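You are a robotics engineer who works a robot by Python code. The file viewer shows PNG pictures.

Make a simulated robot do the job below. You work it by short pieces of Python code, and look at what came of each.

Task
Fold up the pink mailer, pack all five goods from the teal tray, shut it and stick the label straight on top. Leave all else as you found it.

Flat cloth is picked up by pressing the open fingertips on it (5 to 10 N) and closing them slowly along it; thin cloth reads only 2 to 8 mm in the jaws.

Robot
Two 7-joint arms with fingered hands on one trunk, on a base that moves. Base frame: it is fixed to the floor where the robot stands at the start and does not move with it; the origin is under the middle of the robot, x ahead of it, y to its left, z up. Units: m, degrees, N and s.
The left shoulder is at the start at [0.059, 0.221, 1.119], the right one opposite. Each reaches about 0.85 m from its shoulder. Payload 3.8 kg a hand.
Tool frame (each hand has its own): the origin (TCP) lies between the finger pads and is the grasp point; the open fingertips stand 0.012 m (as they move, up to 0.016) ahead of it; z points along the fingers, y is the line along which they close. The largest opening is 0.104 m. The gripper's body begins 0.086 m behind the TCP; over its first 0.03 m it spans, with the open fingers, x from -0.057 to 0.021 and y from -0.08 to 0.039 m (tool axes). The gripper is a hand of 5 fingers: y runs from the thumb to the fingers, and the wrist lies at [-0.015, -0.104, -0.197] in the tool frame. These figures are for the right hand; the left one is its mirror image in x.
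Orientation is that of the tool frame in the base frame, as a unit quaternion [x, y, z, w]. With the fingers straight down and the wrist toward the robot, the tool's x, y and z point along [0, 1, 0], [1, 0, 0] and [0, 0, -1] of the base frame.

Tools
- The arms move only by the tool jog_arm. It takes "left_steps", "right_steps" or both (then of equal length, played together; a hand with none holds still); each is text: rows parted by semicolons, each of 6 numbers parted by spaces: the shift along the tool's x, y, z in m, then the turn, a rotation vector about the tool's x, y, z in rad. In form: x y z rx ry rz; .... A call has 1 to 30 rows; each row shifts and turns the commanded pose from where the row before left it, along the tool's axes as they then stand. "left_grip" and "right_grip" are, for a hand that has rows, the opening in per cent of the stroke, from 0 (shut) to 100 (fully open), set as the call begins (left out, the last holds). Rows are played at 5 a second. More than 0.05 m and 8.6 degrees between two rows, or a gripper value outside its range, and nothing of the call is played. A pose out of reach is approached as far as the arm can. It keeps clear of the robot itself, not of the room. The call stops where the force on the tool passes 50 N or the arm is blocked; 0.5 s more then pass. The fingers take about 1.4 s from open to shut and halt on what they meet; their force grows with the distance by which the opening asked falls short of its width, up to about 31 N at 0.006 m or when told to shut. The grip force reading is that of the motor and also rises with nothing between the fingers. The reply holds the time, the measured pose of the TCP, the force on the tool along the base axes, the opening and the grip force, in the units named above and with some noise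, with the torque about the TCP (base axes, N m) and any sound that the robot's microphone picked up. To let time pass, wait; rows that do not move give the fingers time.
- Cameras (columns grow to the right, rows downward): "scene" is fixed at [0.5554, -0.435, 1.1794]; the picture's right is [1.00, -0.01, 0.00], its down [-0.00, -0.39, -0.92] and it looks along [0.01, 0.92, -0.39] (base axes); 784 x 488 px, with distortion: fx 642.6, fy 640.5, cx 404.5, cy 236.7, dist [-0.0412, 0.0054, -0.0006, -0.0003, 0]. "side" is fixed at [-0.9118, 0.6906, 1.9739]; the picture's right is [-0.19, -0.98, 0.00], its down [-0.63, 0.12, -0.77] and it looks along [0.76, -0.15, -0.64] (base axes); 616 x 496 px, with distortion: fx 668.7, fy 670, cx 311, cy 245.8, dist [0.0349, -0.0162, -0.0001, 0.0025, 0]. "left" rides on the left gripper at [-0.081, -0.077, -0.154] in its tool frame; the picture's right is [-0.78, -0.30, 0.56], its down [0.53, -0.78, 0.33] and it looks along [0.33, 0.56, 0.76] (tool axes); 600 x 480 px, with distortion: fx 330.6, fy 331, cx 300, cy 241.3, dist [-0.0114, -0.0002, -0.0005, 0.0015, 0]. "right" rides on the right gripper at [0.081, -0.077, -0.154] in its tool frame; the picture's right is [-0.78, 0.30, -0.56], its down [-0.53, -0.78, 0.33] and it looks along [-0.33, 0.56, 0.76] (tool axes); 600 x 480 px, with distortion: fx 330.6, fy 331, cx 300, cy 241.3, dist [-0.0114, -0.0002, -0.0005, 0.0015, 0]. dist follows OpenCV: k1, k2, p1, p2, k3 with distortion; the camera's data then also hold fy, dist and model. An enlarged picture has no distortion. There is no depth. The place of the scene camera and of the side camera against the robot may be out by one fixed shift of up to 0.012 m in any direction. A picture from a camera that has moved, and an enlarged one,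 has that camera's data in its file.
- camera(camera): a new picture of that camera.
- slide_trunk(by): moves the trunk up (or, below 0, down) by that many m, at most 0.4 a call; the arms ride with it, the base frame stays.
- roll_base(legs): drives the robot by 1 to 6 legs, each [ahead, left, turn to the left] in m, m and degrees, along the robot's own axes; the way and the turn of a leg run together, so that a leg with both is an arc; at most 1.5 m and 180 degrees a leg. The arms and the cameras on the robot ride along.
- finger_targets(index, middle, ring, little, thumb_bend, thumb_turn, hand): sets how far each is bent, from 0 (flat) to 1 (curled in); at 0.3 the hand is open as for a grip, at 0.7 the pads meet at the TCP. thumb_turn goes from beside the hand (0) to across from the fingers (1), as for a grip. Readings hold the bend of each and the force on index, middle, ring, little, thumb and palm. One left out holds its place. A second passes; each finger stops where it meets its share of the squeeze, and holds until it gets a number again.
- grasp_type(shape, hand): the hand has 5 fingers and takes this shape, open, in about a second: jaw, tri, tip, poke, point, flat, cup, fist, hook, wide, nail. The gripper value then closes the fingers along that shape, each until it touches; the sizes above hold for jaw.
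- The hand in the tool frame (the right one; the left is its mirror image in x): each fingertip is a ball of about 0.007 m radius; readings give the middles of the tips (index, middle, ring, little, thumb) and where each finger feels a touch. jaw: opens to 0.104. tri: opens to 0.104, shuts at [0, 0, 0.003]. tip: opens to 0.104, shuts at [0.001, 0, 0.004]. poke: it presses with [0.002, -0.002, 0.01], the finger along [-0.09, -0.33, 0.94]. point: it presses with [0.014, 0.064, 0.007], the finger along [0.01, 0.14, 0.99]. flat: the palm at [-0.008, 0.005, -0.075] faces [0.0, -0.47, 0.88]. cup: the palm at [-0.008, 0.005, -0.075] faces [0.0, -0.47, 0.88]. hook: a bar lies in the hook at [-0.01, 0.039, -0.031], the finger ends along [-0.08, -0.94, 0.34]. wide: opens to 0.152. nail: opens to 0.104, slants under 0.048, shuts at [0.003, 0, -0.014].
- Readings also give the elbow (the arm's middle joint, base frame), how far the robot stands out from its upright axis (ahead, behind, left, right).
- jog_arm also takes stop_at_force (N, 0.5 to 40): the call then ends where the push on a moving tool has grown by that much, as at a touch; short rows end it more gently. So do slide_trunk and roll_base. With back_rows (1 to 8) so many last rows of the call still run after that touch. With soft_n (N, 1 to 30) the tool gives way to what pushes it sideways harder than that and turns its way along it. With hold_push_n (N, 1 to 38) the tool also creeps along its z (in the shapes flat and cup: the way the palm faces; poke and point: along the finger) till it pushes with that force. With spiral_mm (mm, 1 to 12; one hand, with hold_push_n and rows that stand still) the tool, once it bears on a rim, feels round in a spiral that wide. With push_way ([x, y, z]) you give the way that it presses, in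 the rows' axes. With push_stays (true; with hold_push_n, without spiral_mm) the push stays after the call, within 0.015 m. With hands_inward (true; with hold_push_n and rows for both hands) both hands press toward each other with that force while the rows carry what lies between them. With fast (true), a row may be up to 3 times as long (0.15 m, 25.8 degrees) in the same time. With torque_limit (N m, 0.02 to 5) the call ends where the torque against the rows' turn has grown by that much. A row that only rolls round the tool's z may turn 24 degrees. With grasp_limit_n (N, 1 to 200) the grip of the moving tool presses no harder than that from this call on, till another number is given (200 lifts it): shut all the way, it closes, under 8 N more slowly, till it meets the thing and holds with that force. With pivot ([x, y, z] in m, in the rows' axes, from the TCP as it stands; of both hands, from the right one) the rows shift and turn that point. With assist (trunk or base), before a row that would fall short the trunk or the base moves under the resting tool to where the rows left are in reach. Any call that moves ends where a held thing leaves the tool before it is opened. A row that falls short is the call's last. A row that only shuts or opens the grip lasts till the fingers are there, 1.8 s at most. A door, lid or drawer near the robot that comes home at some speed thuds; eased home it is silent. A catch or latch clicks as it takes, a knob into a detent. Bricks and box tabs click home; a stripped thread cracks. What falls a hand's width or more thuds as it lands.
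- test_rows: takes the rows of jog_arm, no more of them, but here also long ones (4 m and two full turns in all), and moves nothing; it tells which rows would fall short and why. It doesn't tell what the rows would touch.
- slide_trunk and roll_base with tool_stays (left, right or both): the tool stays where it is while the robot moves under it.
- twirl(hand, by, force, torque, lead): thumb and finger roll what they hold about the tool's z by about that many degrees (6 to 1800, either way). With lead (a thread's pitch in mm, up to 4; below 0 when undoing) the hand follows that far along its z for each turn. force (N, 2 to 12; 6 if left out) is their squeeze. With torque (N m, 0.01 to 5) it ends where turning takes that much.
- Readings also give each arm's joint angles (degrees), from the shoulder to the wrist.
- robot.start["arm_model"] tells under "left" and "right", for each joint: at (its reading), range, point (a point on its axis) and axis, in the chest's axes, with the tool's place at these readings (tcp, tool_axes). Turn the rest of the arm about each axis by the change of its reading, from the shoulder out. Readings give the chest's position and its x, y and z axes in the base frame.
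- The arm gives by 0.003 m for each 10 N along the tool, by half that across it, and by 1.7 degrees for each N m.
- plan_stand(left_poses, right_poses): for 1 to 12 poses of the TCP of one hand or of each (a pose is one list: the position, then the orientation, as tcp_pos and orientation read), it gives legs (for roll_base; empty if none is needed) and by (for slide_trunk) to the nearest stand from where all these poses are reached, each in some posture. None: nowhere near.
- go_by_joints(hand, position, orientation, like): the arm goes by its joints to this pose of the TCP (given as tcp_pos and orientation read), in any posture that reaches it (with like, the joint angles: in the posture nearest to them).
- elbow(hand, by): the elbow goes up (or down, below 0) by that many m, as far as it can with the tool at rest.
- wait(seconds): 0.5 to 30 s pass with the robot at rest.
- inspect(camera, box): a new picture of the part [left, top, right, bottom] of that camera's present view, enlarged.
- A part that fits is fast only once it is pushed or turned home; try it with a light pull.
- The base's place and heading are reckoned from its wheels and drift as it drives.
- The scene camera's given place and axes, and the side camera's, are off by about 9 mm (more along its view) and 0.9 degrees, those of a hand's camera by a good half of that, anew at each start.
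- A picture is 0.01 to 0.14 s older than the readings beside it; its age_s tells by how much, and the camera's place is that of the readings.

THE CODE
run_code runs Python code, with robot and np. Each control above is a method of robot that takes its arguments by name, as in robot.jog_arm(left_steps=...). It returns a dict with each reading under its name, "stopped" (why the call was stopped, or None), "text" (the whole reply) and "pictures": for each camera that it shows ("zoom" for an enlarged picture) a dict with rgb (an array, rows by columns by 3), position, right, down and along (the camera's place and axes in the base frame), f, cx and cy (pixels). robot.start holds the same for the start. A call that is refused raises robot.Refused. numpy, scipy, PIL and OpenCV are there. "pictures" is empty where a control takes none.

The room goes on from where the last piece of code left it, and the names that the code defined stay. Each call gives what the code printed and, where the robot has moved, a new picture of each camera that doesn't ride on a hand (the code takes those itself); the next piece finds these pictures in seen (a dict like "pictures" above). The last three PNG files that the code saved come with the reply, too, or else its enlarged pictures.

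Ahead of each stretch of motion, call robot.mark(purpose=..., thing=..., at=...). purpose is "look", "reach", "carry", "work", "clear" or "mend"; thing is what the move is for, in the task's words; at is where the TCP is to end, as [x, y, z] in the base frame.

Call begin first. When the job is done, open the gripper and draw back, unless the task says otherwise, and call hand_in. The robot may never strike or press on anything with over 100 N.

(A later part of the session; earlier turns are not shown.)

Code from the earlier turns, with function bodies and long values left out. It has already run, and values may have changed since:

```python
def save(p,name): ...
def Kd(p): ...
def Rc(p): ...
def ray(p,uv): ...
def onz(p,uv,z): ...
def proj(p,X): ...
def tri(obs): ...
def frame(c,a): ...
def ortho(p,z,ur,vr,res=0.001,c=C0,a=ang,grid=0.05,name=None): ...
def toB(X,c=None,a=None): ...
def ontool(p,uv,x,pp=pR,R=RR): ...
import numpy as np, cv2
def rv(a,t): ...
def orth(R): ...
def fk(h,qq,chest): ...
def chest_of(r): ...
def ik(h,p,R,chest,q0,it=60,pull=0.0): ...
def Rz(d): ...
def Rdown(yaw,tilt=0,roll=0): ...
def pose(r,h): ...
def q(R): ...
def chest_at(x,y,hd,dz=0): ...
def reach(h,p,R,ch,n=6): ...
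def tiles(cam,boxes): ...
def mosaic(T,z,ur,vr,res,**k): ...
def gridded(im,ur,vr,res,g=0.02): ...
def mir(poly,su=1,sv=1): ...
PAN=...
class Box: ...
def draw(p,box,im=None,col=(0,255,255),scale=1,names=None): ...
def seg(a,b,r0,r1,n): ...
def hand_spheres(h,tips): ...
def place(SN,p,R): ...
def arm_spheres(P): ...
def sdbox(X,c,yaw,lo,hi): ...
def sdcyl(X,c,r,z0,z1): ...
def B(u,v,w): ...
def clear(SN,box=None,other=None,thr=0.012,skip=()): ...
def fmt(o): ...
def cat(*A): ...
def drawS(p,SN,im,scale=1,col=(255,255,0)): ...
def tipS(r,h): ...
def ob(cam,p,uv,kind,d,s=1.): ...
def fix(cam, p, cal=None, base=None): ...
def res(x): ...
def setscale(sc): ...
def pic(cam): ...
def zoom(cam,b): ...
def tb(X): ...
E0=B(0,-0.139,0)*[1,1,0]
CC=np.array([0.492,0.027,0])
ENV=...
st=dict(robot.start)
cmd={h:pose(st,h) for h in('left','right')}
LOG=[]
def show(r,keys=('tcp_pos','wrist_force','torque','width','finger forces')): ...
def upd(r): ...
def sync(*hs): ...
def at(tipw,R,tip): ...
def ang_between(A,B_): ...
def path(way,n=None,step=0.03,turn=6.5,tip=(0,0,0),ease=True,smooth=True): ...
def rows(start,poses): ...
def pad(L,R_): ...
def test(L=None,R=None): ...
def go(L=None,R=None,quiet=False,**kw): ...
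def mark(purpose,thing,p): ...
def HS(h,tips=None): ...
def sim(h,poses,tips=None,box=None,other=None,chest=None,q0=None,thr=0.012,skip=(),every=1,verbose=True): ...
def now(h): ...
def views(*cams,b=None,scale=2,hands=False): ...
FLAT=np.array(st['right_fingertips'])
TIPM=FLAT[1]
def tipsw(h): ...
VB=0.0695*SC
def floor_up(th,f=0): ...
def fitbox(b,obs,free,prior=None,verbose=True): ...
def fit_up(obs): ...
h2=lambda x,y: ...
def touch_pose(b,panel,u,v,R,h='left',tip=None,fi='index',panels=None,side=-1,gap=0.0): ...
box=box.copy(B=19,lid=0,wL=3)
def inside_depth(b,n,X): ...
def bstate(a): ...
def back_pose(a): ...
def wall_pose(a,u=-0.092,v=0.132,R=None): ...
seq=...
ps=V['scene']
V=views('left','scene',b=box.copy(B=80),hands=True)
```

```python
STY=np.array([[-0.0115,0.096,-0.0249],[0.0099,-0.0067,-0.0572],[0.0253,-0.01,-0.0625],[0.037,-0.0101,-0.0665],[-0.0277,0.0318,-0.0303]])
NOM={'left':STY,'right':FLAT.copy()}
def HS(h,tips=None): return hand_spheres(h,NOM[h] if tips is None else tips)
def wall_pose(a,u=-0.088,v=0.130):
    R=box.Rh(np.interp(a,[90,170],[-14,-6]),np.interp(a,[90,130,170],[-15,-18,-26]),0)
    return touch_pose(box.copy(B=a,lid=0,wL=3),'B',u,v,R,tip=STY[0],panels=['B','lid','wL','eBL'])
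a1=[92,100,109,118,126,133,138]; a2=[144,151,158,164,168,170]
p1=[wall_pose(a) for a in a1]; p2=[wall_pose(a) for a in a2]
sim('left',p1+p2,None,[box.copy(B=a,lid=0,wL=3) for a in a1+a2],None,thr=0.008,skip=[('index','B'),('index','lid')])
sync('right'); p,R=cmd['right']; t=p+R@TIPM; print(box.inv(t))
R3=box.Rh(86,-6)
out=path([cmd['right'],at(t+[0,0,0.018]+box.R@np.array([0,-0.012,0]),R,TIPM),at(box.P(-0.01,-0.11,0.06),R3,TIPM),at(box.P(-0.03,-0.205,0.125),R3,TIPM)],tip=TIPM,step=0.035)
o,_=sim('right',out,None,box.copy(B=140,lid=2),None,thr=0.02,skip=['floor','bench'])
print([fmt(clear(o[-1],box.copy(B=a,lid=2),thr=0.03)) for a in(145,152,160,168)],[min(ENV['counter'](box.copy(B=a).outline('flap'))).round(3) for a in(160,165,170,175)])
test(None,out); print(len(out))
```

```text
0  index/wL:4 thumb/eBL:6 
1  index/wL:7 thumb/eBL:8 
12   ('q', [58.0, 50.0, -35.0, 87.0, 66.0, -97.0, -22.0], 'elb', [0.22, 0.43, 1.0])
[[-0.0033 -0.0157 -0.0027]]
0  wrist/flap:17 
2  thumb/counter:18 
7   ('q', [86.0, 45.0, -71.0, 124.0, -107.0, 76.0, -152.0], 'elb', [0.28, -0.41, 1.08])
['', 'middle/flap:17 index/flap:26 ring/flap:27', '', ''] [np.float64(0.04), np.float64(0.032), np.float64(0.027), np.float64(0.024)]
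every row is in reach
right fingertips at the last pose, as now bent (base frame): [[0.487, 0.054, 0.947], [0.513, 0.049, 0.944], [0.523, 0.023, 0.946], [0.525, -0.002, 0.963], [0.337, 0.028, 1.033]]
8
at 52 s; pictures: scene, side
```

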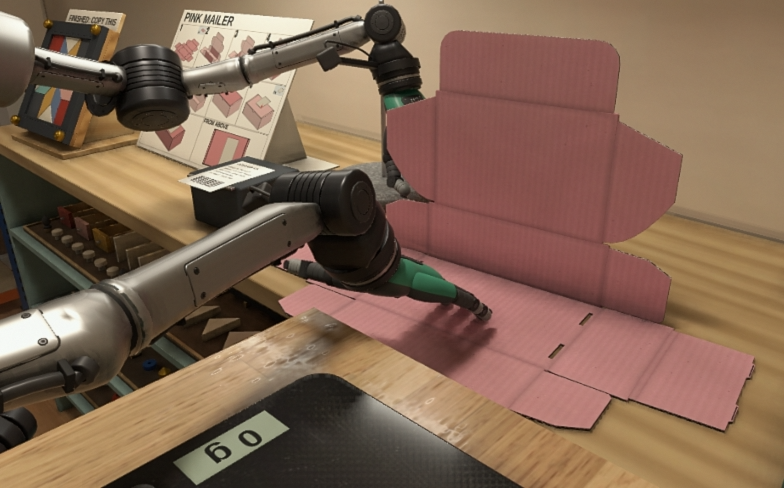

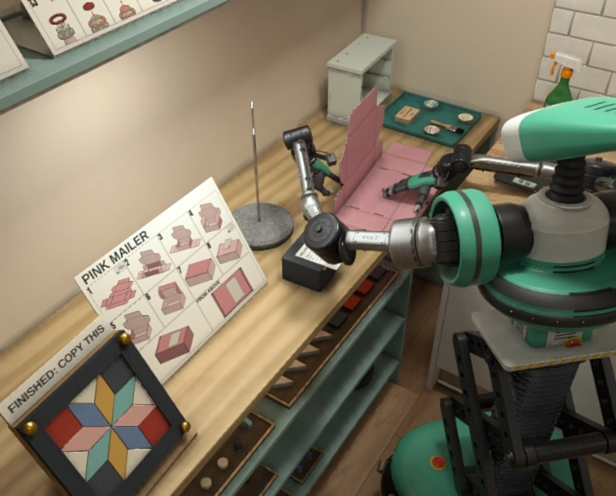

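```python
def resync(h,R=None):
    p,Rm=pose(st,h); F=np.array(st[h+'_wrist_force']); Ft=Rm.T@F
    cmd[h]=(p-Rm@(Ft*[0.00015,0.00015,0.0003]),cmd[h][1] if R is None else R)
def go(L=None,R=None,quiet=False,**kw):
    L,R=pad(L,R); n=len(L if L is not None else R); m=int(np.ceil(n/30)); cuts=np.linspace(0,n,m+1).round().astype(int)
    for a,b in zip(cuts[:-1],cuts[1:]):
        k=dict(kw)
        if L is not None: k['left_steps']=rows(cmd['left'],L[a:b])
        if R is not None: k['right_steps']=rows(cmd['right'],R[a:b])
        r=upd(robot.jog_arm(**k))
        for h,Pz in(('left',L),('right',R)):
            if Pz is not None:
                cmd[h]=Pz[b-1]
                if r['stopped'] or 'soft_n' in kw: resync(h,pose(st,h)[1])
                elif 'hold_push_n' in kw: resync(h)
        if r['stopped']: break
    if not quiet:
        show(r)
        for h,Pz in(('left',L),('right',R)):
            if Pz is not None: p,Rm=pose(st,h); print('  err',h,((p-Pz[-1][0])*1000).round(1),round(ang_between(Rm,Pz[-1][1]),1),'elbow',st[h+'_elbow'],st[h+'_joint angles'])
    return r
mark('work','pink mailer',p2[-1][0])
r=go(p1,None,quiet=True); print(r['stopped'],st['left_finger forces'])
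resync('right',Rdown(49.09,-7)); print(ang_between(cmd['right'][1],pose(st,'right')[1]))
p,R=cmd['right']; t=p+R@TIPM; print(box.inv(t))
out=path([cmd['right'],at(np.r_[t[:2],0.8243+0.016]+box.R@np.array([0,-0.003,0]),R,TIPM),at(box.P(-0.01,-0.11,0.06),R3,TIPM),at(box.P(-0.03,-0.205,0.128),R3,TIPM)],tip=TIPM,step=0.035)
mark('clear','pink mailer',out[-1][0])
r=go(None,out); sync('right')
V=views('left','scene',b=box.copy(B=138),hands=True)
```

```text
None [2.6, 0.0, 0.0, 0.0, 0.1, 0.0]
5.366153675911626
[[-0.0032 -0.0157 -0.0197]]
t 56.7 stopped: None
  left {'tcp_pos': [0.542, 0.3494, 0.8748], 'wrist_force': [0.6, 0.4, -0.2], 'torque': [-0.05, 0.01, 0.05], 'width': 0.0505, 'finger forces': [0.0, 0.0, 0.0, 0.0, 0.0, 0.1]}
  right {'tcp_pos': [0.421, -0.0383, 0.934], 'wrist_force': [1.4, -0.2, -0.1], 'torque': [0.01, -0.02, 0.0], 'width': 0.159, 'finger forces': [0.0, 0.0, 0.0, 0.0, 0.1, 0.0]}
  + right joints allow a turn about the tool's z of [350.0, -10.0]
  err right [ -2.2  -6.8 -10.7] 0.4 elbow [0.2742, -0.4156, 1.0738] [85.5, 47.4, -71.2, 125.9, -107.9, 74.4, -152.0]
at 57 s; pictures: scene, side, v_left.png, v_scene.png
```

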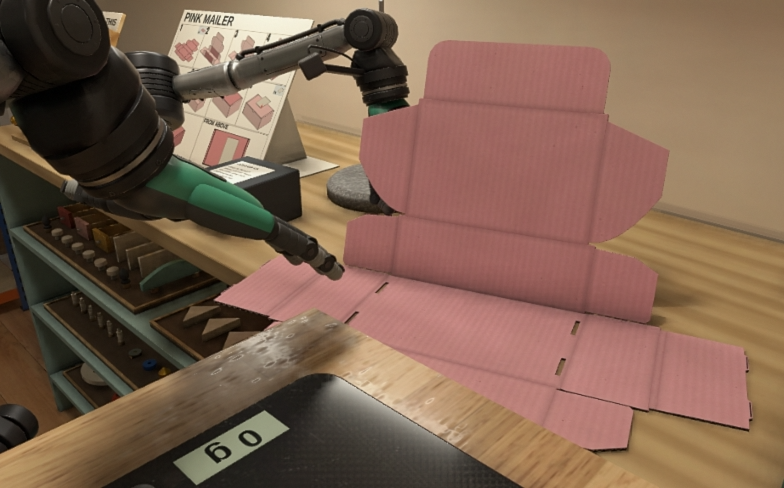

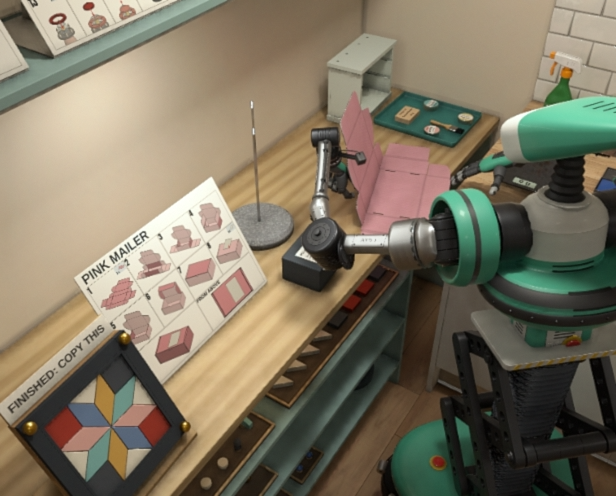

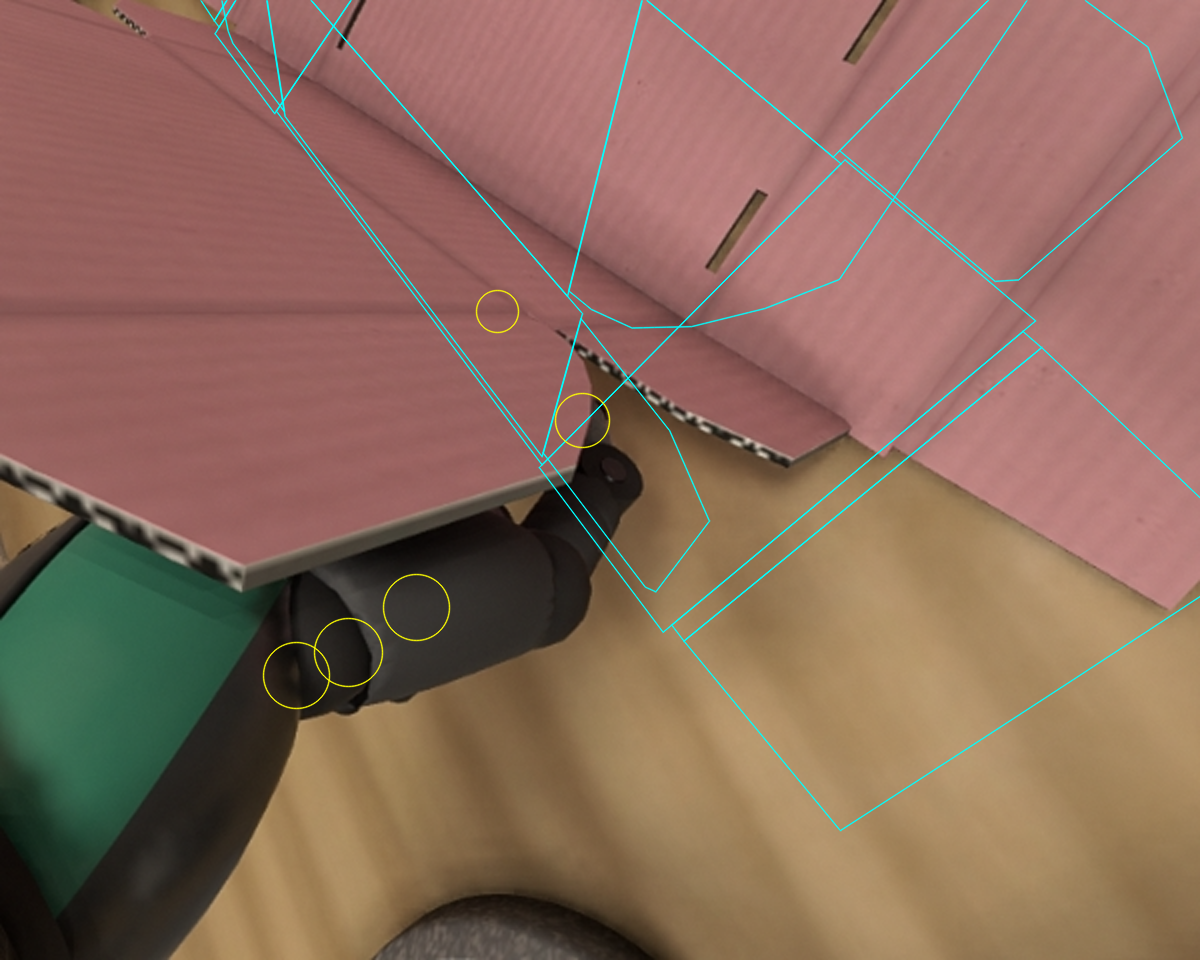

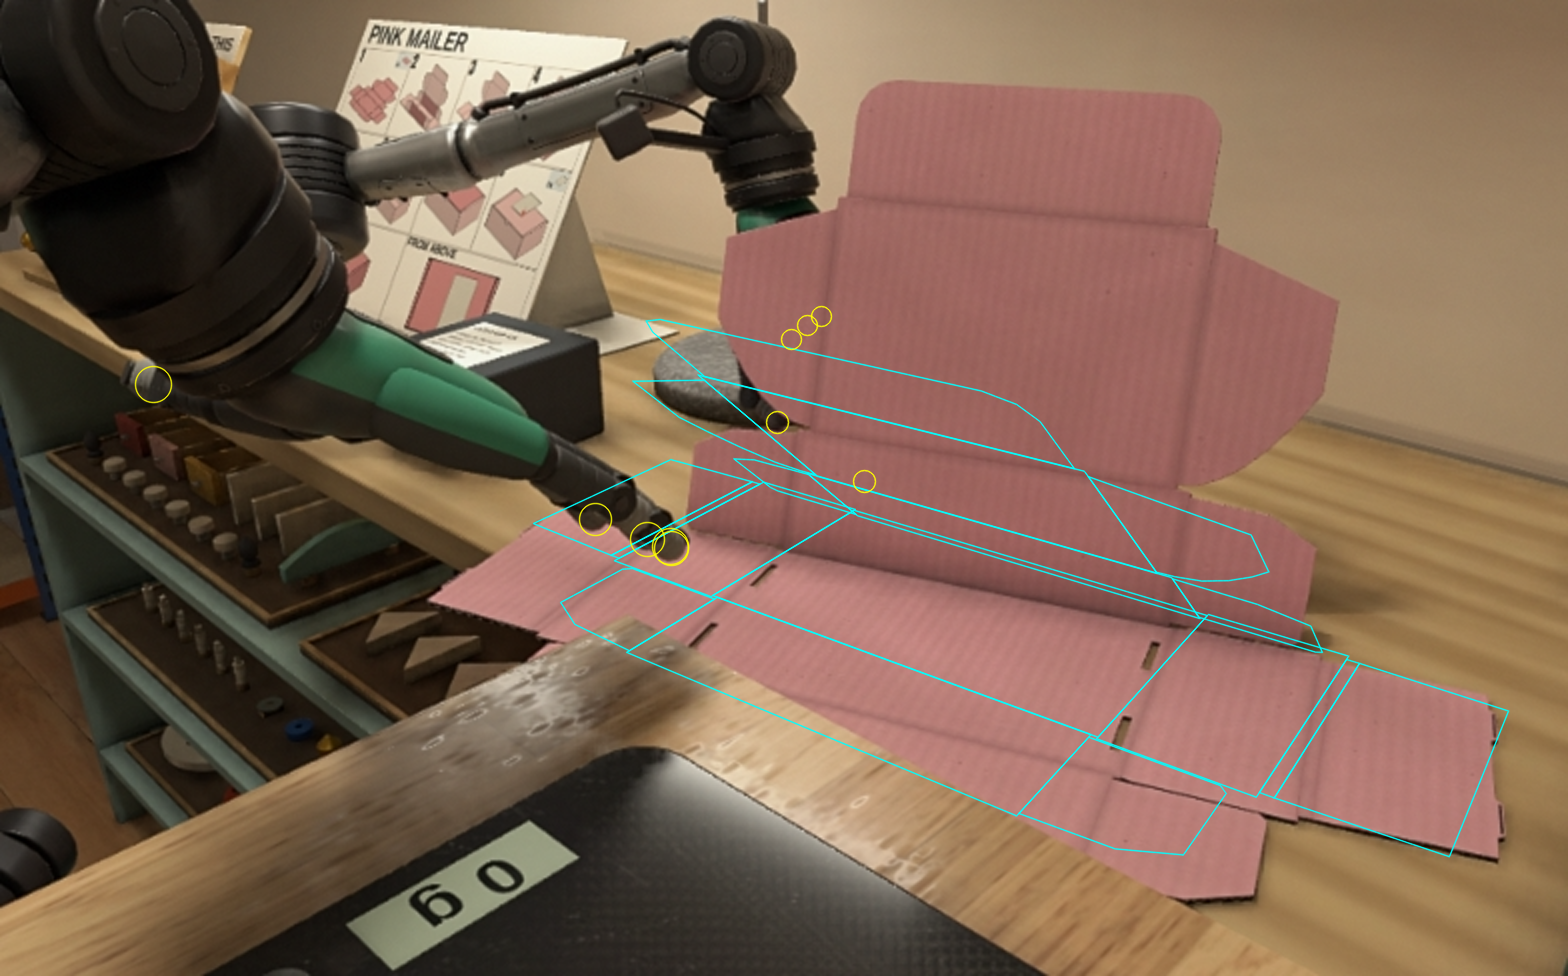

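```python
pl=V['left']; ps=V['scene']
obs=[(pl,h2(737,230),'floor',(-110,36.8)),(pl,h2(1170,608),'iL',(-267.5,64)),(pl,h2(244,566),'wL',(-170,249)),(pl,h2(574,465),'wL',(-170,201)),(pl,h2(790,460),'eBL',(-179,125)),
(ps,h2(1151,655),'floor',(110,36.8)),(ps,h2(1121,732),'floor',(110,-36.8)),(ps,h2(764,575),'floor',(-110,36.8)),(ps,h2(1485,693),'iR',(267.5,64)),(ps,h2(1498,856),'iR',(267.5,-64)),(ps,h2(429,600),'iL',(-267.5,-64)),(ps,h2(1338,302),'wR',(170,249)),(ps,h2(1316,548),'eBR',(179,125)),(ps,h2(727,237),'wL',(-170,249)),(ps,h2(838,198),'lid',(-105,278)),(ps,h2(1216,229),'lid',(105,278)),(ps,h2(1191,491),'B',(112.5,142))]
b=box.copy(B=75,lid=0,wL=3); b.yaw=-22; b.c=b.c+[-0.02,-0.03,0]
box=fitbox(b,obs,['x','y','yaw','B','lid','wL'])
print(tb([box.P(u,v,0) for u,v in[(-.118,-.071),(.118,-.071),(-.118,.071),(-.27,-.065),(-.27,.065),(-.18,-.13),(.18,-.13),(0,-.145)]]))
print([ (n,round(float(ENV['counter'](box.outline(n)).min()),3)) for n in('F','eFR')], box.inv(CC), box.inv(E0))
V=views('right','side','scene',b=box,hands=True)
```

```text
fit [0.6281 0.1455 0.8243] -24.68 [0. 0. 0.] {'B': 71.6, 'lid': 0.9, 'wL': 7.0} res mm [-0.8  1.2 -0.3  0.8  1.7  0.   2.   0.5  0.7  0.4  0.7 -0.2  1.2 -0.5  0.5  0.1  0.9  0.3 -0.1 -1.1  1.1  0.   0.2  1.2  0.2  0.6 -0.1  2.6  0.2
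  2.3 -1.   2.9 -1.1  2.4]
[[-0.0981 -0.1291  0.    ]
 [ 0.1354 -0.095   0.    ]
 [-0.1187  0.0114  0.    ]
 [-0.2494 -0.1452  0.    ]
 [-0.2682 -0.0165  0.    ]
 [-0.1509 -0.1965  0.    ]
 [ 0.2053 -0.1444  0.    ]
 [ 0.0293 -0.1853  0.    ]]
[('F', 0.045), ('eFR', 0.077)] [[-0.0742 -0.1645 -0.8243]] [[-0.0223 -0.095  -0.8243]]
at 57 s; pictures: v_right.png, v_side.png, v_scene.png
```

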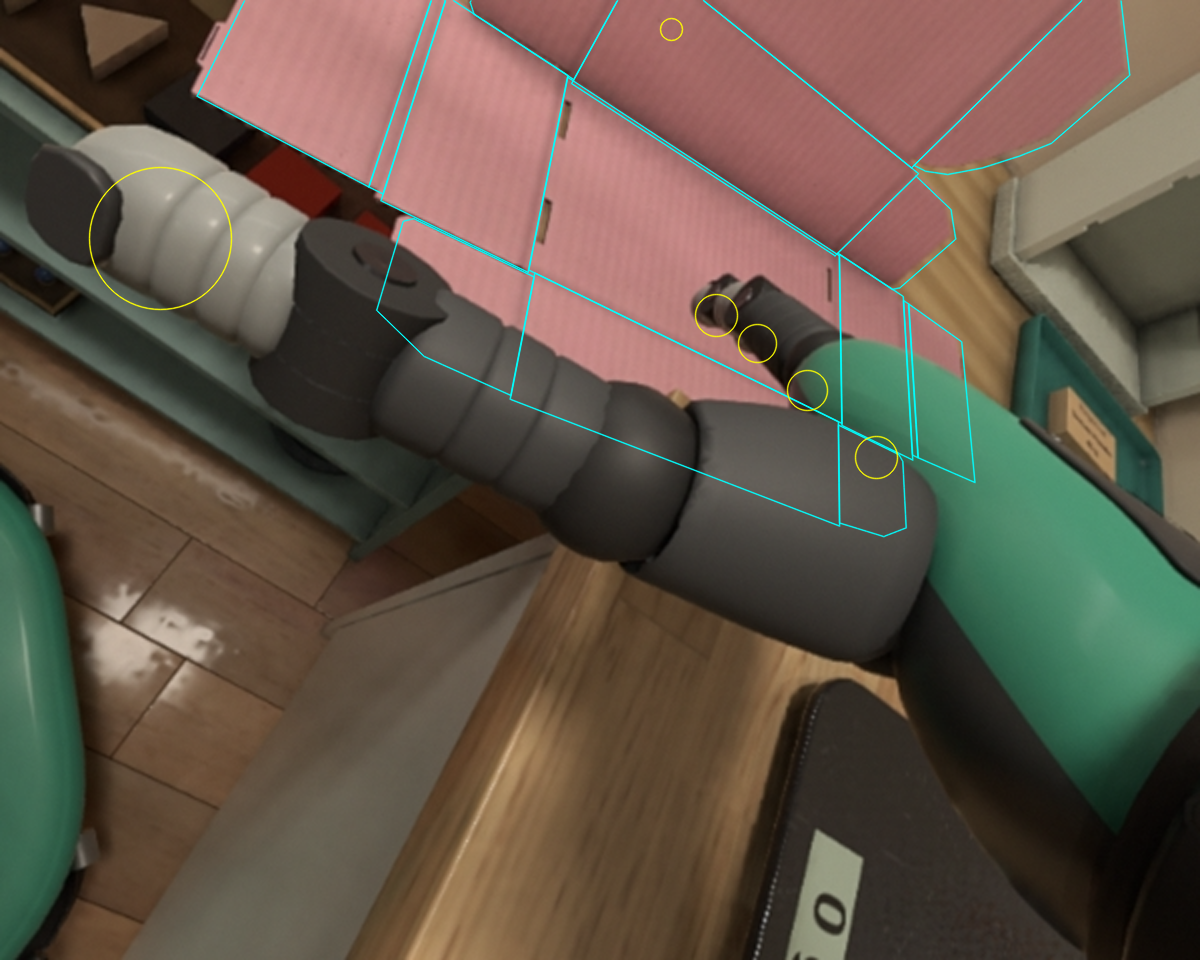

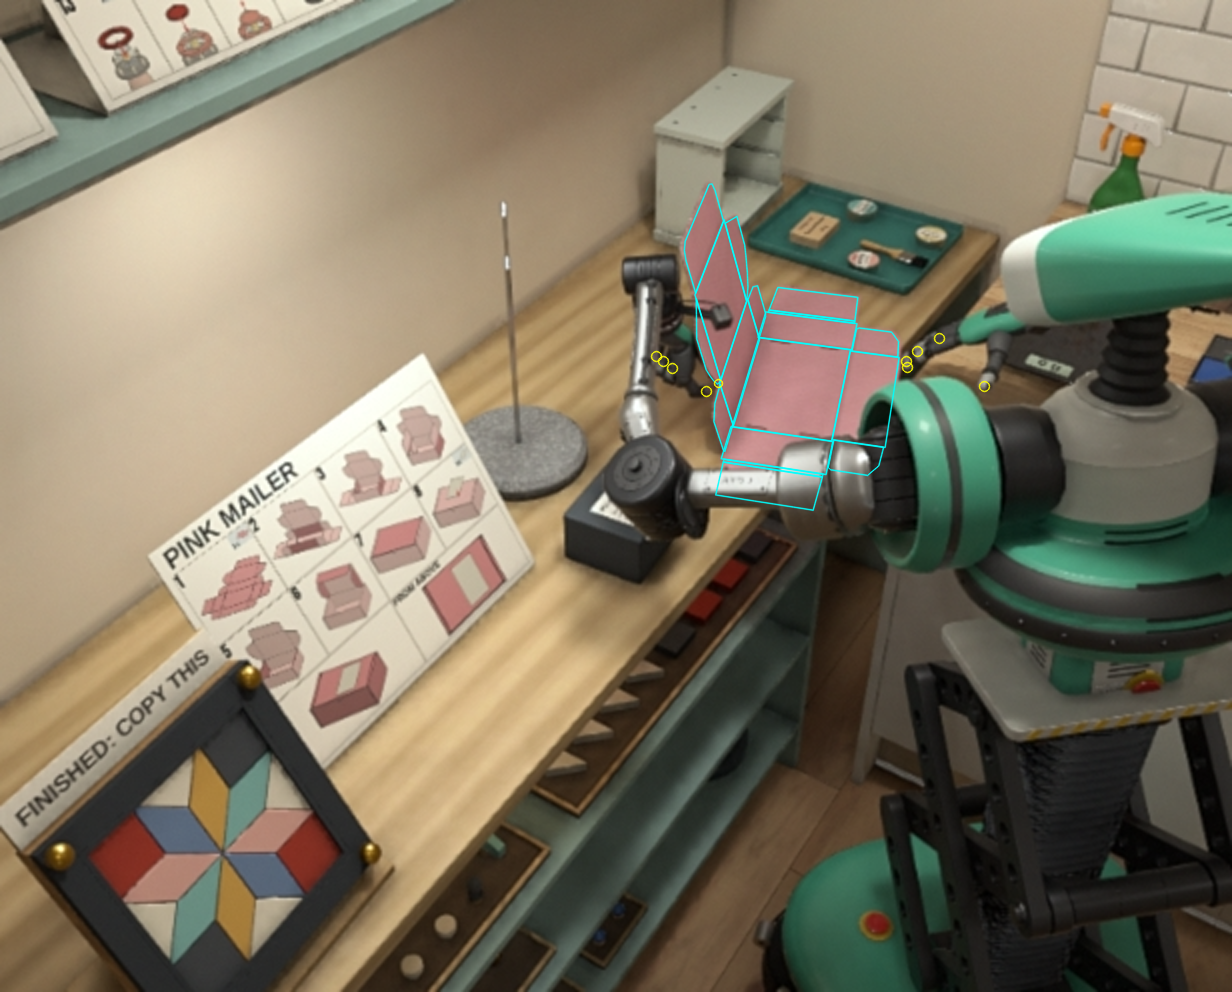

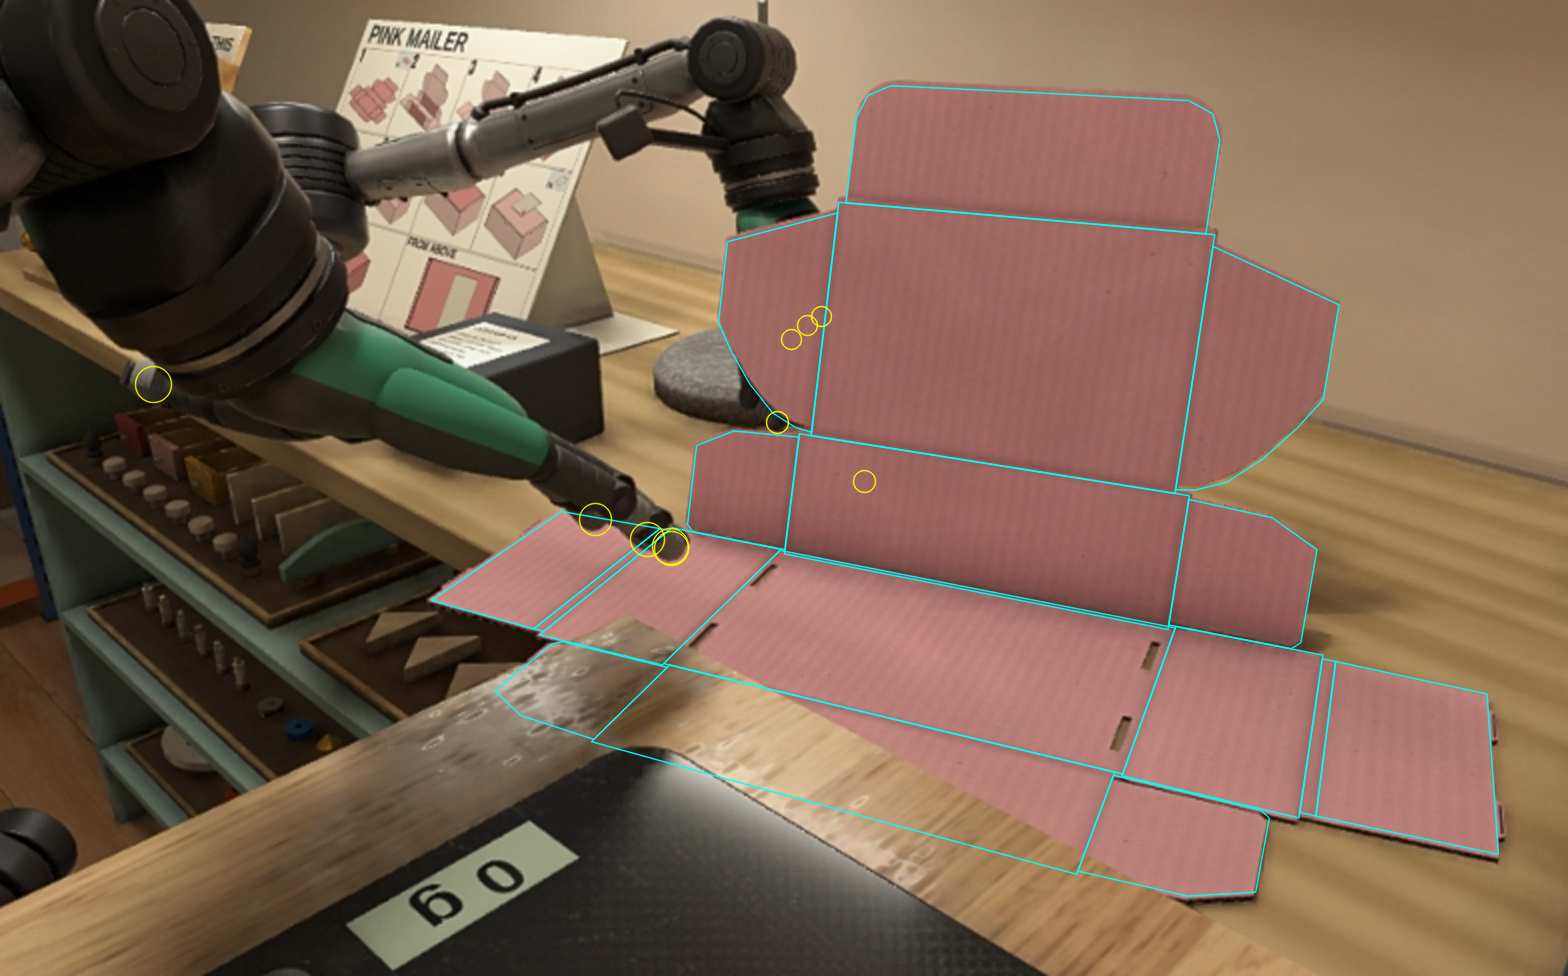

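```python
def _T(s,n):
    par,hp,ax,_=PAN[n]
    if par is None: return s.R,s.c
    R,t=s.T(par); h=np.array([hp[0],hp[1],0.]); Ri=rv(ax,np.radians(s.a.get(n,0)))
    return R@Ri,t+R@(h-Ri@h)
Box.T=_T
box=fitbox(box,obs,['x','y','yaw','B','lid','wL'])
sync()
R4=box.Rh(74,-12)
ph=at(box.P(-0.02,0.005,0.008),R4,TIPM)
inR=path([cmd['right'],at(box.P(-0.045,-0.07,0.085),R4,TIPM),ph],tip=TIPM,step=0.03)
oR,_=sim('right',inR,None,box,now('left'),thr=0.015,skip=['floor','bench'])
def ear_pose(b,n,e,R,r=0.163,v=0.108,h='left',tip=None):
    su=-1 if n[-1]=='L' else 1; sv=1 if n[1]=='B' else -1
    return touch_pose(b.copy(**{n:e}),n,su*r,sv*v,R,h=h,tip=NOM[h][0] if tip is None else tip)
es=[0,12,26,42,58,74,90,105,119,131,142,150]
def eb(e): return box.copy(B=np.interp(e,[0,30,70,110,150],[72,80,78,72,66]),eBL=e)
def eR(e): return box.Rh(np.interp(e,[0,60,110,150],[-18,-5,15,28]),np.interp(e,[0,150],[-8,-22]),0)
pe=[ear_pose(eb(e),'eBL',e,eR(e),r=0.166) for e in es]
print(box.inv(cmd['left'][0]+cmd['left'][1]@STY[0]),[box.inv(p+R@STY[0])[0].round(3).tolist() for p,R in pe])
t0=pe[0][0]+pe[0][1]@STY[0]
inL=path([cmd['left'],at(box.P(-0.14,0.108,0.042),eR(0),STY[0]),at(t0+box.R@np.array([0,0.006,0]),eR(0),STY[0])],tip=STY[0],step=0.02)
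sim('left',inL+pe,None,[box]*len(inL)+[eb(e) for e in es],oR[-1],thr=0.012,skip=[('index','eBL')])
print(len(inL),len(inR))
```

```text
fit [0.6278 0.1449 0.8243] -24.74 [0. 0. 0.] {'B': 72.4, 'lid': 0.2, 'wL': 6.9} res mm [-0.4  0.7  0.1  0.5  0.5  0.1  1.5  0.4  0.3  0.4  0.5  0.2  0.9 -0.1  0.2  0.4  0.9  0.8 -0.2 -0.4  0.8  0.2  0.5 -0.1  0.4 -0.5 -0.3  1.2  0.1
  0.9 -0.8  1.5 -1.   1.2]
7   ('q', [84.0, 13.0, -81.0, 80.0, -113.0, 68.0, -163.0], 'elb', [0.34, -0.26, 1.04])
[[-0.0758  0.1028  0.0419]] [[-0.166, 0.095, 0.031], [-0.167, 0.079, 0.036], [-0.165, 0.065, 0.039], [-0.159, 0.051, 0.042], [-0.15, 0.041, 0.044], [-0.138, 0.033, 0.046], [-0.125, 0.031, 0.049], [-0.111, 0.032, 0.051], [-0.098, 0.036, 0.052], [-0.088, 0.042, 0.051], [-0.08, 0.049, 0.05], [-0.075, 0.055, 0.048]]
0  palm/wL:1 index/lid:4 index/wL:4 index/B:6 thumb/eBL:11 
1  palm/wL:8 index/wL:9 index/B:10 index/lid:11 
17   ('q', [-33.0, 135.0, 29.0, 111.0, 101.0, -50.0, 53.0], 'elb', [0.23, 0.42, 1.26])
6 8
at 57 s; pictures: none, as the robot has not moved
```

```python
pe=[ear_pose(eb(e),'eBL',e,eR(e),r=0.162) for e in es]
t0=pe[0][0]+pe[0][1]@STY[0]
inL=path([cmd['left'],at(box.P(-0.135,0.112,0.042),eR(0),STY[0]),at(t0+box.R@np.array([0,0.006,0]),eR(0),STY[0])],tip=STY[0],n=len(inR))
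test(inL+pe)
mark('reach','pink mailer',ph[0])
r=go(inL,inR,quiet=True); print(r['stopped'],st['right_finger forces'],st['left_finger forces'])
r=go(None,[cmd['right']]*7,hold_push_n=18)
mark('work','pink mailer',pe[-1][0])
r=go(pe,None); print(st.get('left_touch'))
V=views('left','scene',b=eb(150),hands=True)
```

```text
every row is in reach
left fingertips at the last pose, as now bent (base frame): [[0.577, 0.228, 0.872], [0.493, 0.245, 0.941], [0.491, 0.26, 0.947], [0.492, 0.272, 0.95], [0.521, 0.208, 0.901]]
None [0.0, 0.0, 0.1, 0.0, 0.1, 0.1] [0.2, 0.0, 0.0, 0.0, 0.0, 0.0]
t 61.4 stopped: None
  left {'tcp_pos': [0.4528, 0.378, 0.8459], 'wrist_force': [0.7, 0.6, 0.8], 'torque': [0.01, 0.0, 0.04], 'width': 0.0505, 'finger forces': [0.5, 0.0, 0.0, 0.0, 0.1, 0.1]}
  right {'tcp_pos': [0.5313, 0.0826, 0.8206], 'wrist_force': [-2.9, -4.2, 11.3], 'torque': [0.86, -0.87, -0.12], 'width': 0.1591, 'finger forces': [1.3, 7.8, 1.6, 0.0, 0.0, 0.0]}
  + left_mean force [0.09, 0.33, -0.07]
  + left_touch [[-0.0187, 0.087, -0.0417], None, None, None, None]
  + right_mean force [-1.05, -1.02, 9.02]
  + right_touch [[0.0115, 0.097, -0.02], [-0.0103, 0.1118, -0.0214], [-0.0321, 0.0984, -0.019], None, None]
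  + right joints allow a turn about the tool's z of [100.0, 0.0]
  err right [ -2.1  -0.4 -15.4] 2.9 elbow [0.3363, -0.2678, 1.0372] [82.3, 15.2, -82.2, 82.5, -116.0, 64.3, -161.4]
t 65.1 stopped: None
  left {'tcp_pos': [0.4791, 0.2341, 0.8865], 'wrist_force': [1.2, -2.0, 3.0], 'torque': [-0.09, -0.4, -0.18], 'width': 0.0484, 'finger forces': [4.4, 0.0, 0.0, 0.0, 0.1, 0.0]}
  right {'tcp_pos': [0.532, 0.0822, 0.8197], 'wrist_force': [-0.2, 0.2, 10.7], 'torque': [0.81, -0.97, 0.07], 'width': 0.1595, 'finger forces': [0.6, 6.5, 4.4, 0.0, 0.0, 0.0]}
  + left_touch [[-0.0205, 0.1034, -0.0237], None, None, None, None]
  + right_touch [[0.0118, 0.0983, -0.0193], [-0.0109, 0.1119, -0.0213], [-0.0325, 0.099, -0.0189], None, None]
  + left joints allow a turn about the tool's z of [130.0, -130.0]
  err left [-2.1 -0.8  2.2] 0.4 elbow [0.2125, 0.432, 0.9808] [51.1, 49.0, -32.5, 112.0, 55.3, -103.4, 41.4]
[[-0.0205, 0.1034, -0.0237], None, None, None, None]
at 65 s; pictures: scene, side, v_left.png, v_scene.png
```

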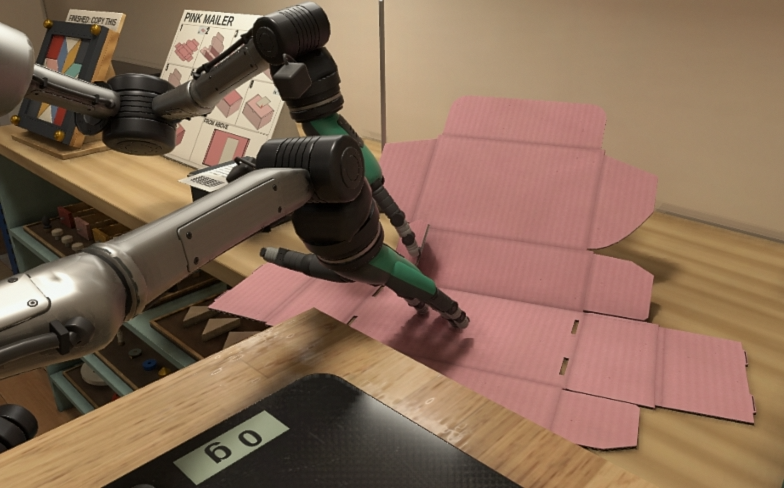

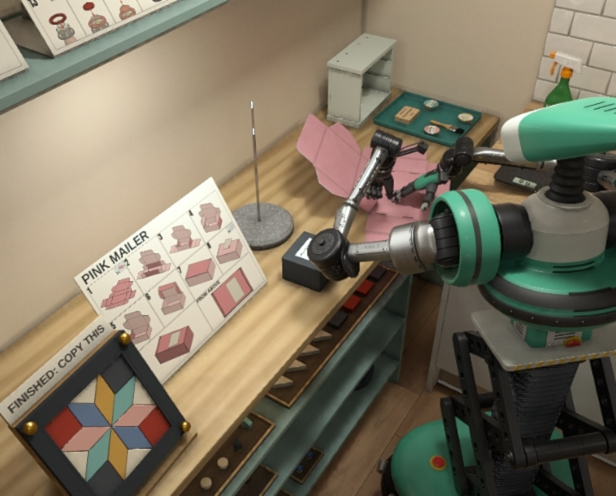

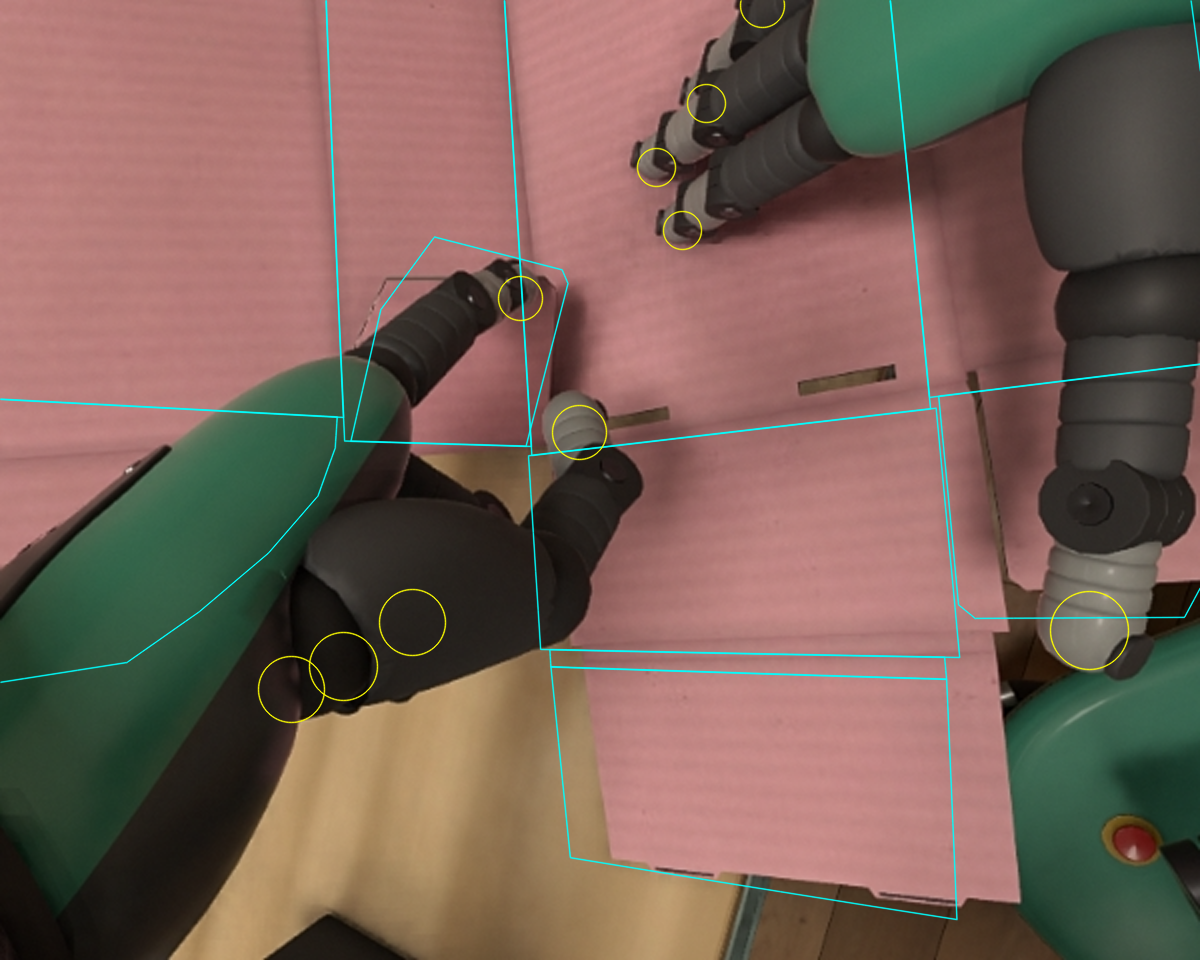

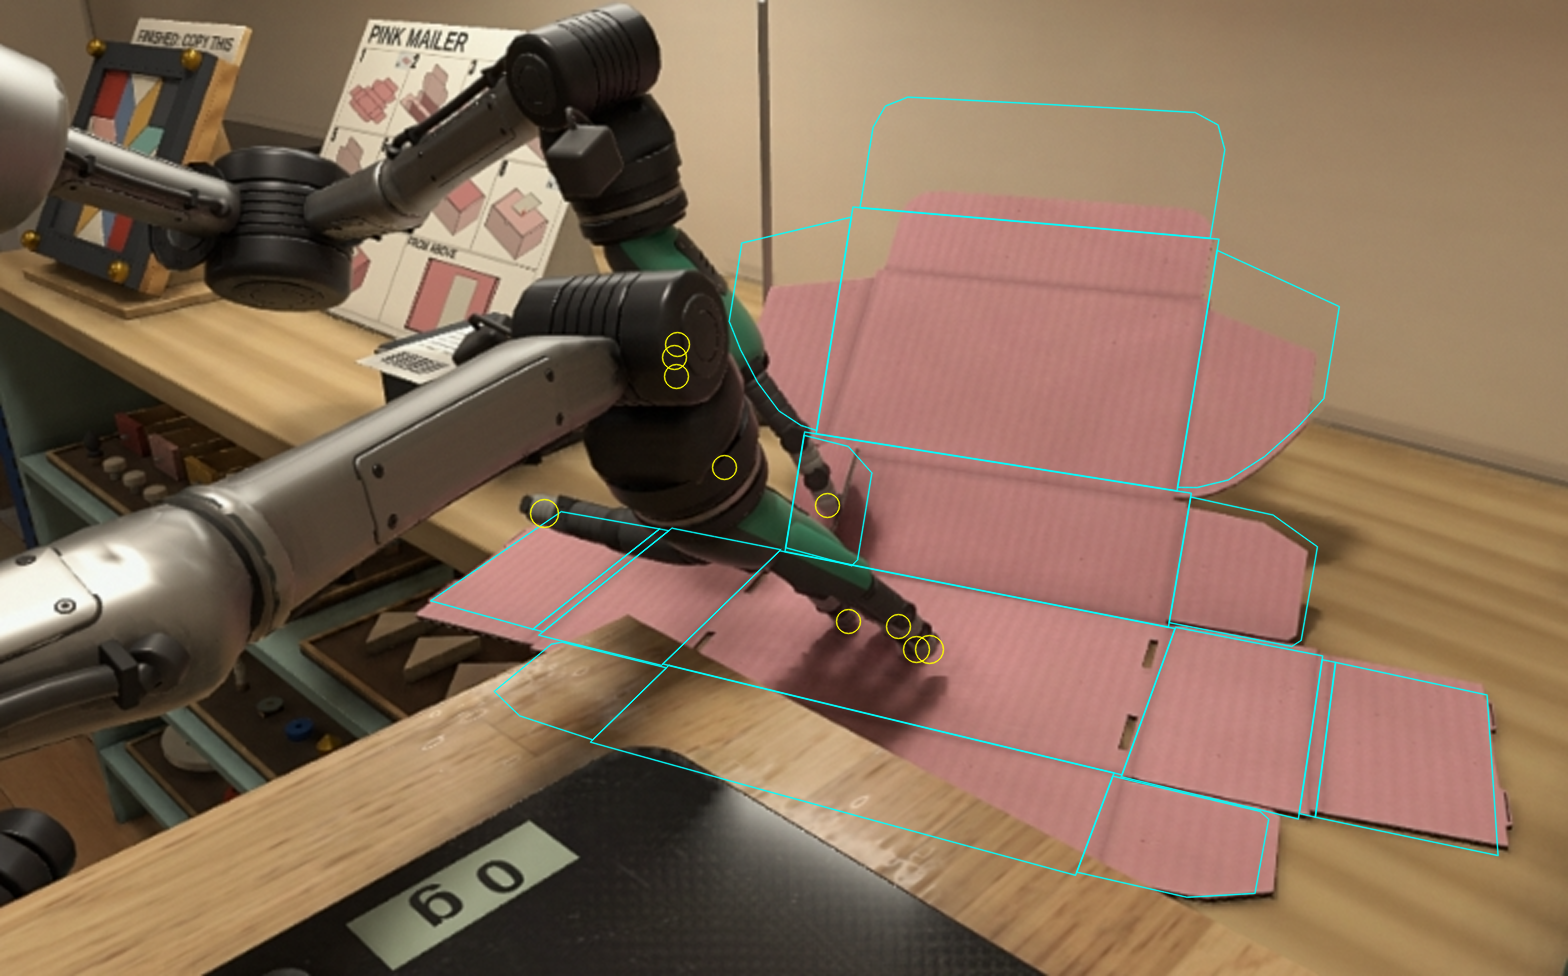

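```python
pl=V['left']; ps=V['scene']
obs=[(pl,h2(846,380),'floor',(-110,-36.8)),(pl,h2(612,857),'iL',(-267.5,64)),(pl,h2(1019,901),'iL',(-267.5,-64)),(pl,h2(387,279),'eBL',(-179,125),-3),(pl,h2(545,279),'eBL',(-179,76),-3),
(ps,h2(1149,653),'floor',(110,36.8)),(ps,h2(1128,731),'floor',(110,-36.8)),(ps,h2(1484,684),'iR',(267.5,64)),(ps,h2(1509,845),'iR',(267.5,-64)),(ps,h2(418,616),'iL',(-267.5,-64)),(ps,h2(1316,352),'wR',(170,249)),(ps,h2(1308,552),'eBR',(179,125)),(ps,h2(770,288),'wL',(-170,249)),(ps,h2(858,450),'eBL',(-179,125))]
b=fitbox(box.copy(B=48,eBL=125),obs,['x','y','yaw','B','lid','eBL'])
p,R=pose(st,'left'); c=p+R@np.array(st['left_touch'][0]); Re,te=b.T('eBL'); print('contact in ear frame',(c-te)@Re)
F=-np.array(st['left_wrist_force']); print('force in ear frame',F@Re)
Rb,tb_=b.T('B'); hp=b.pt('B',-0.1146,0.1); print('ear moment',np.cross(c-hp,F)@(Rb@[0,1,0]),'wall moment',np.cross(c-b.P(0,VB,0),F)@(b.R@[1,0,0]))
z=zoom('scene',[370,200,470,290]); z=zoom('left',[180,100,320,212])
```

```text
fit [0.6286 0.1404 0.8243] -21.92 [0. 0. 0.] {'B': 40.3, 'lid': 1.9, 'wL': 6.9, 'eBL': 135.1} res mm [-0.5  1.8 -0.2  3.3  0.6  2.6 -0.4  0.6  1.2  0.4  2.6  0.6  2.4  0.5 -0.1  0.2  0.9 -0.4  0.6  0.1  1.8 -0.1  1.1 -0.6 -0.7  0.9  1.3 -0.7]
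contact in ear frame [-0.1774  0.0896  0.0003]
force in ear frame [ 3.5755 -0.8658  0.9519]
ear moment 0.06081103585858168 wall moment -0.022001616079771483
at 65 s; pictures: 155_zoom.png, 157_zoom.png
```

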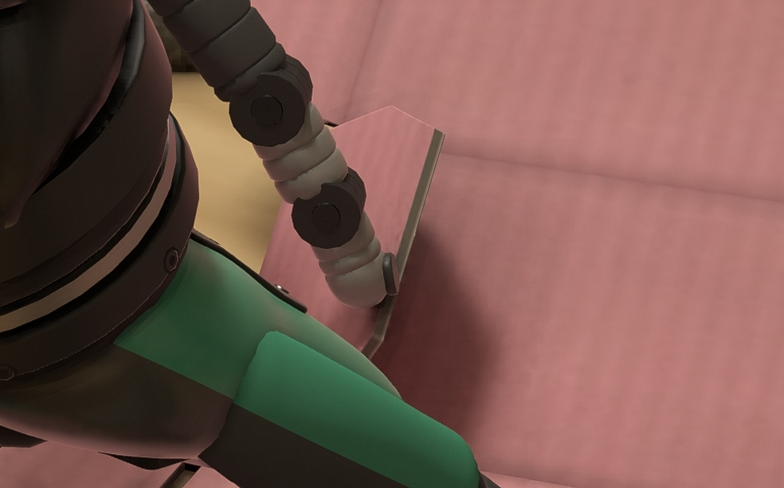

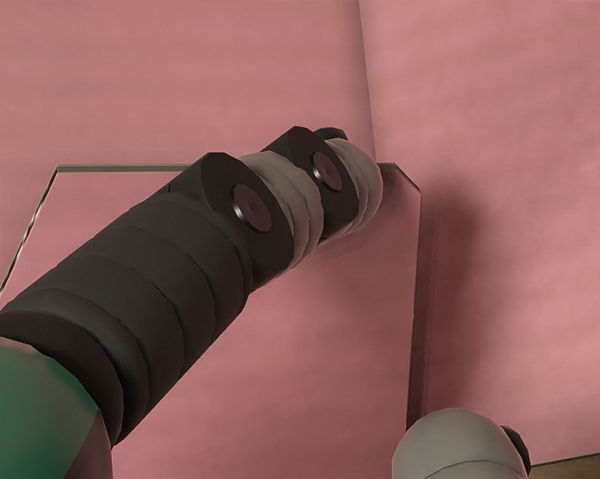

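```python
box=b.copy(B=70,lid=0,wL=5,eBL=70)
print('counter corner',box.inv(CC),'edge',box.inv(E0))
tL=cmd['left'][0]+cmd['left'][1]@STY[0]; print(box.inv(tL))
RV=box.Rh(0,-50,0)
rel=path([cmd['left'],at(box.P(-0.072,0.035,0.058),box.Rh(24,-25),STY[0]),at(box.P(-0.066,0.012,0.072),box.Rh(18,-31),STY[0])],tip=STY[0],step=0.012,ease=False)
sim('left',rel,None,box.copy(eBL=125,B=55),now('right'),thr=0.012,skip=['eBL'])
toH=path([rel[-1],at(box.P(-0.04,0.018,0.07),box.Rh(8,-42),STY[0]),at(box.P(-0.018,0.026,0.035),RV,STY[0]),at(box.P(-0.018,0.026,0.009),RV,STY[0])],tip=STY[0],n=13)
resync('right'); p,R=cmd['right']; tR=p+R@TIPM; print(box.inv(tR))
R5=box.Rh(52,-12)
toF=path([cmd['right'],at(np.r_[tR[:2],0.8243+0.035],R,TIPM),at(box.P(-0.075,-0.085,0.07),box.Rh(62,-12),TIPM),at(box.P(-0.135,-0.165,0.05),R5,TIPM),at(box.P(-0.128,-0.178,-0.005),R5,TIPM),at(box.P(-0.118,-0.165,-0.022),R5,TIPM)],tip=TIPM,n=13)
oL,qL=sim('left',toH,None,box,None,thr=0.012)
oR,qR=sim('right',toF,None,box,oL,thr=0.015)
fs=[0,10,22,36,50,64,78,92,105,117,128,138,146,152]
def front_pose(f):
    R=box.Rh(np.interp(f,[0,50,110],[52,56,72]),np.interp(f,[0,90,152],[-12,-10,-18]))
    return touch_pose(box.copy(F=f),'F',np.interp(f,[0,50,110],[-0.106,-0.098,-0.066]),np.interp(f,[0,40,90],[-0.134,-0.126,-0.124]),R,h='right',tip=TIPM,fi=['index','middle','ring'],panels=['F','eFL'])
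pf=[front_pose(f) for f in fs]
print([box.inv(p+R@TIPM)[0].round(3).tolist() for p,R in pf])
sim('right',pf,None,[box.copy(F=f) for f in fs],oL[-1],q0=qR,thr=0.015,skip=[(a,c) for a in('index','middle','ring') for c in('F','eFL')])
print([fmt(clear(oL[-1],box.copy(F=f),thr=0.02,skip=['floor','bench'])) for f in(120,140,152)])
```

```text
counter corner [[-0.0844 -0.1562 -0.8243]] edge [[-0.0292 -0.0892 -0.8243]]
[[-0.0781  0.0641  0.0471]]
4   ('q', [65.0, 41.0, -40.0, 103.0, 63.0, -113.0, 39.0], 'elb', [0.26, 0.4, 1.0])
[[-0.0231  0.0084 -0.0115]]
11  index/floor:11 
12  index/floor:2 index/bench:5 palm/lid:12 ('q', [86.0, 25.0, -66.0, 55.0, 71.0, -110.0, 5.0], 'elb', [0.33, 0.32, 1.07])
0  middle/floor:5 index/other_index:7 middle/bench:8 ring/floor:12 index/floor:13 ring/bench:15 
1  index/other_index:-2 middle/other_index:14 
2  index/other_index:-5 middle/other_index:10 
3  index/other_index:8 index/other_thumb:13 middle/other_index:14 
6  little/counter:1 ring/counter:12 
7  little/counter:-3 ring/counter:13 
8  little/counter:5 
9  little/counter:0 
10  little/counter:-5 ring/counter:10 palm/counter:13 
11  little/counter:-7 ring/counter:7 palm/counter:9 
12  little/counter:-12 ring/counter:3 palm/counter:5 index/eFL:13 ('q', [78.0, 39.0, -89.0, 130.0, -133.0, 78.0, -118.0], 'elb', [0.28, -0.39, 1.03])
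[[-0.106, -0.134, -0.055], [-0.104, -0.139, -0.033], [-0.102, -0.139, -0.011], [-0.1, -0.133, 0.01], [-0.098, -0.123, 0.028], [-0.091, -0.109, 0.042], [-0.083, -0.095, 0.05], [-0.076, -0.079, 0.054], [-0.069, -0.067, 0.054], [-0.066, -0.056, 0.052], [-0.066, -0.046, 0.048], [-0.066, -0.038, 0.043], [-0.066, -0.032, 0.038], [-0.066, -0.029, 0.034]]
0  little/counter:-12 ring/counter:2 palm/counter:4 
1  little/counter:-16 ring/counter:-1 palm/counter:0 
2  little/counter:-18 palm/counter:-3 ring/counter:-3 
3  little/counter:-19 palm/counter:-4 ring/counter:-3 
4  little/counter:-18 ring/counter:1 palm/counter:9 
5  little/counter:-11 ring/counter:0 
6  little/counter:5 ring/counter:10 
13   ('q', [89.0, 17.0, -82.0, 91.0, -108.0, 77.0, -157.0], 'elb', [0.34, -0.28, 1.07])
['palm/lid:12 little/lid:12 little/B:14', 'palm/lid:12 little/lid:12 little/B:14', 'palm/lid:12 little/lid:12 little/B:14']
at 65 s; pictures: none, as the robot has not moved
```

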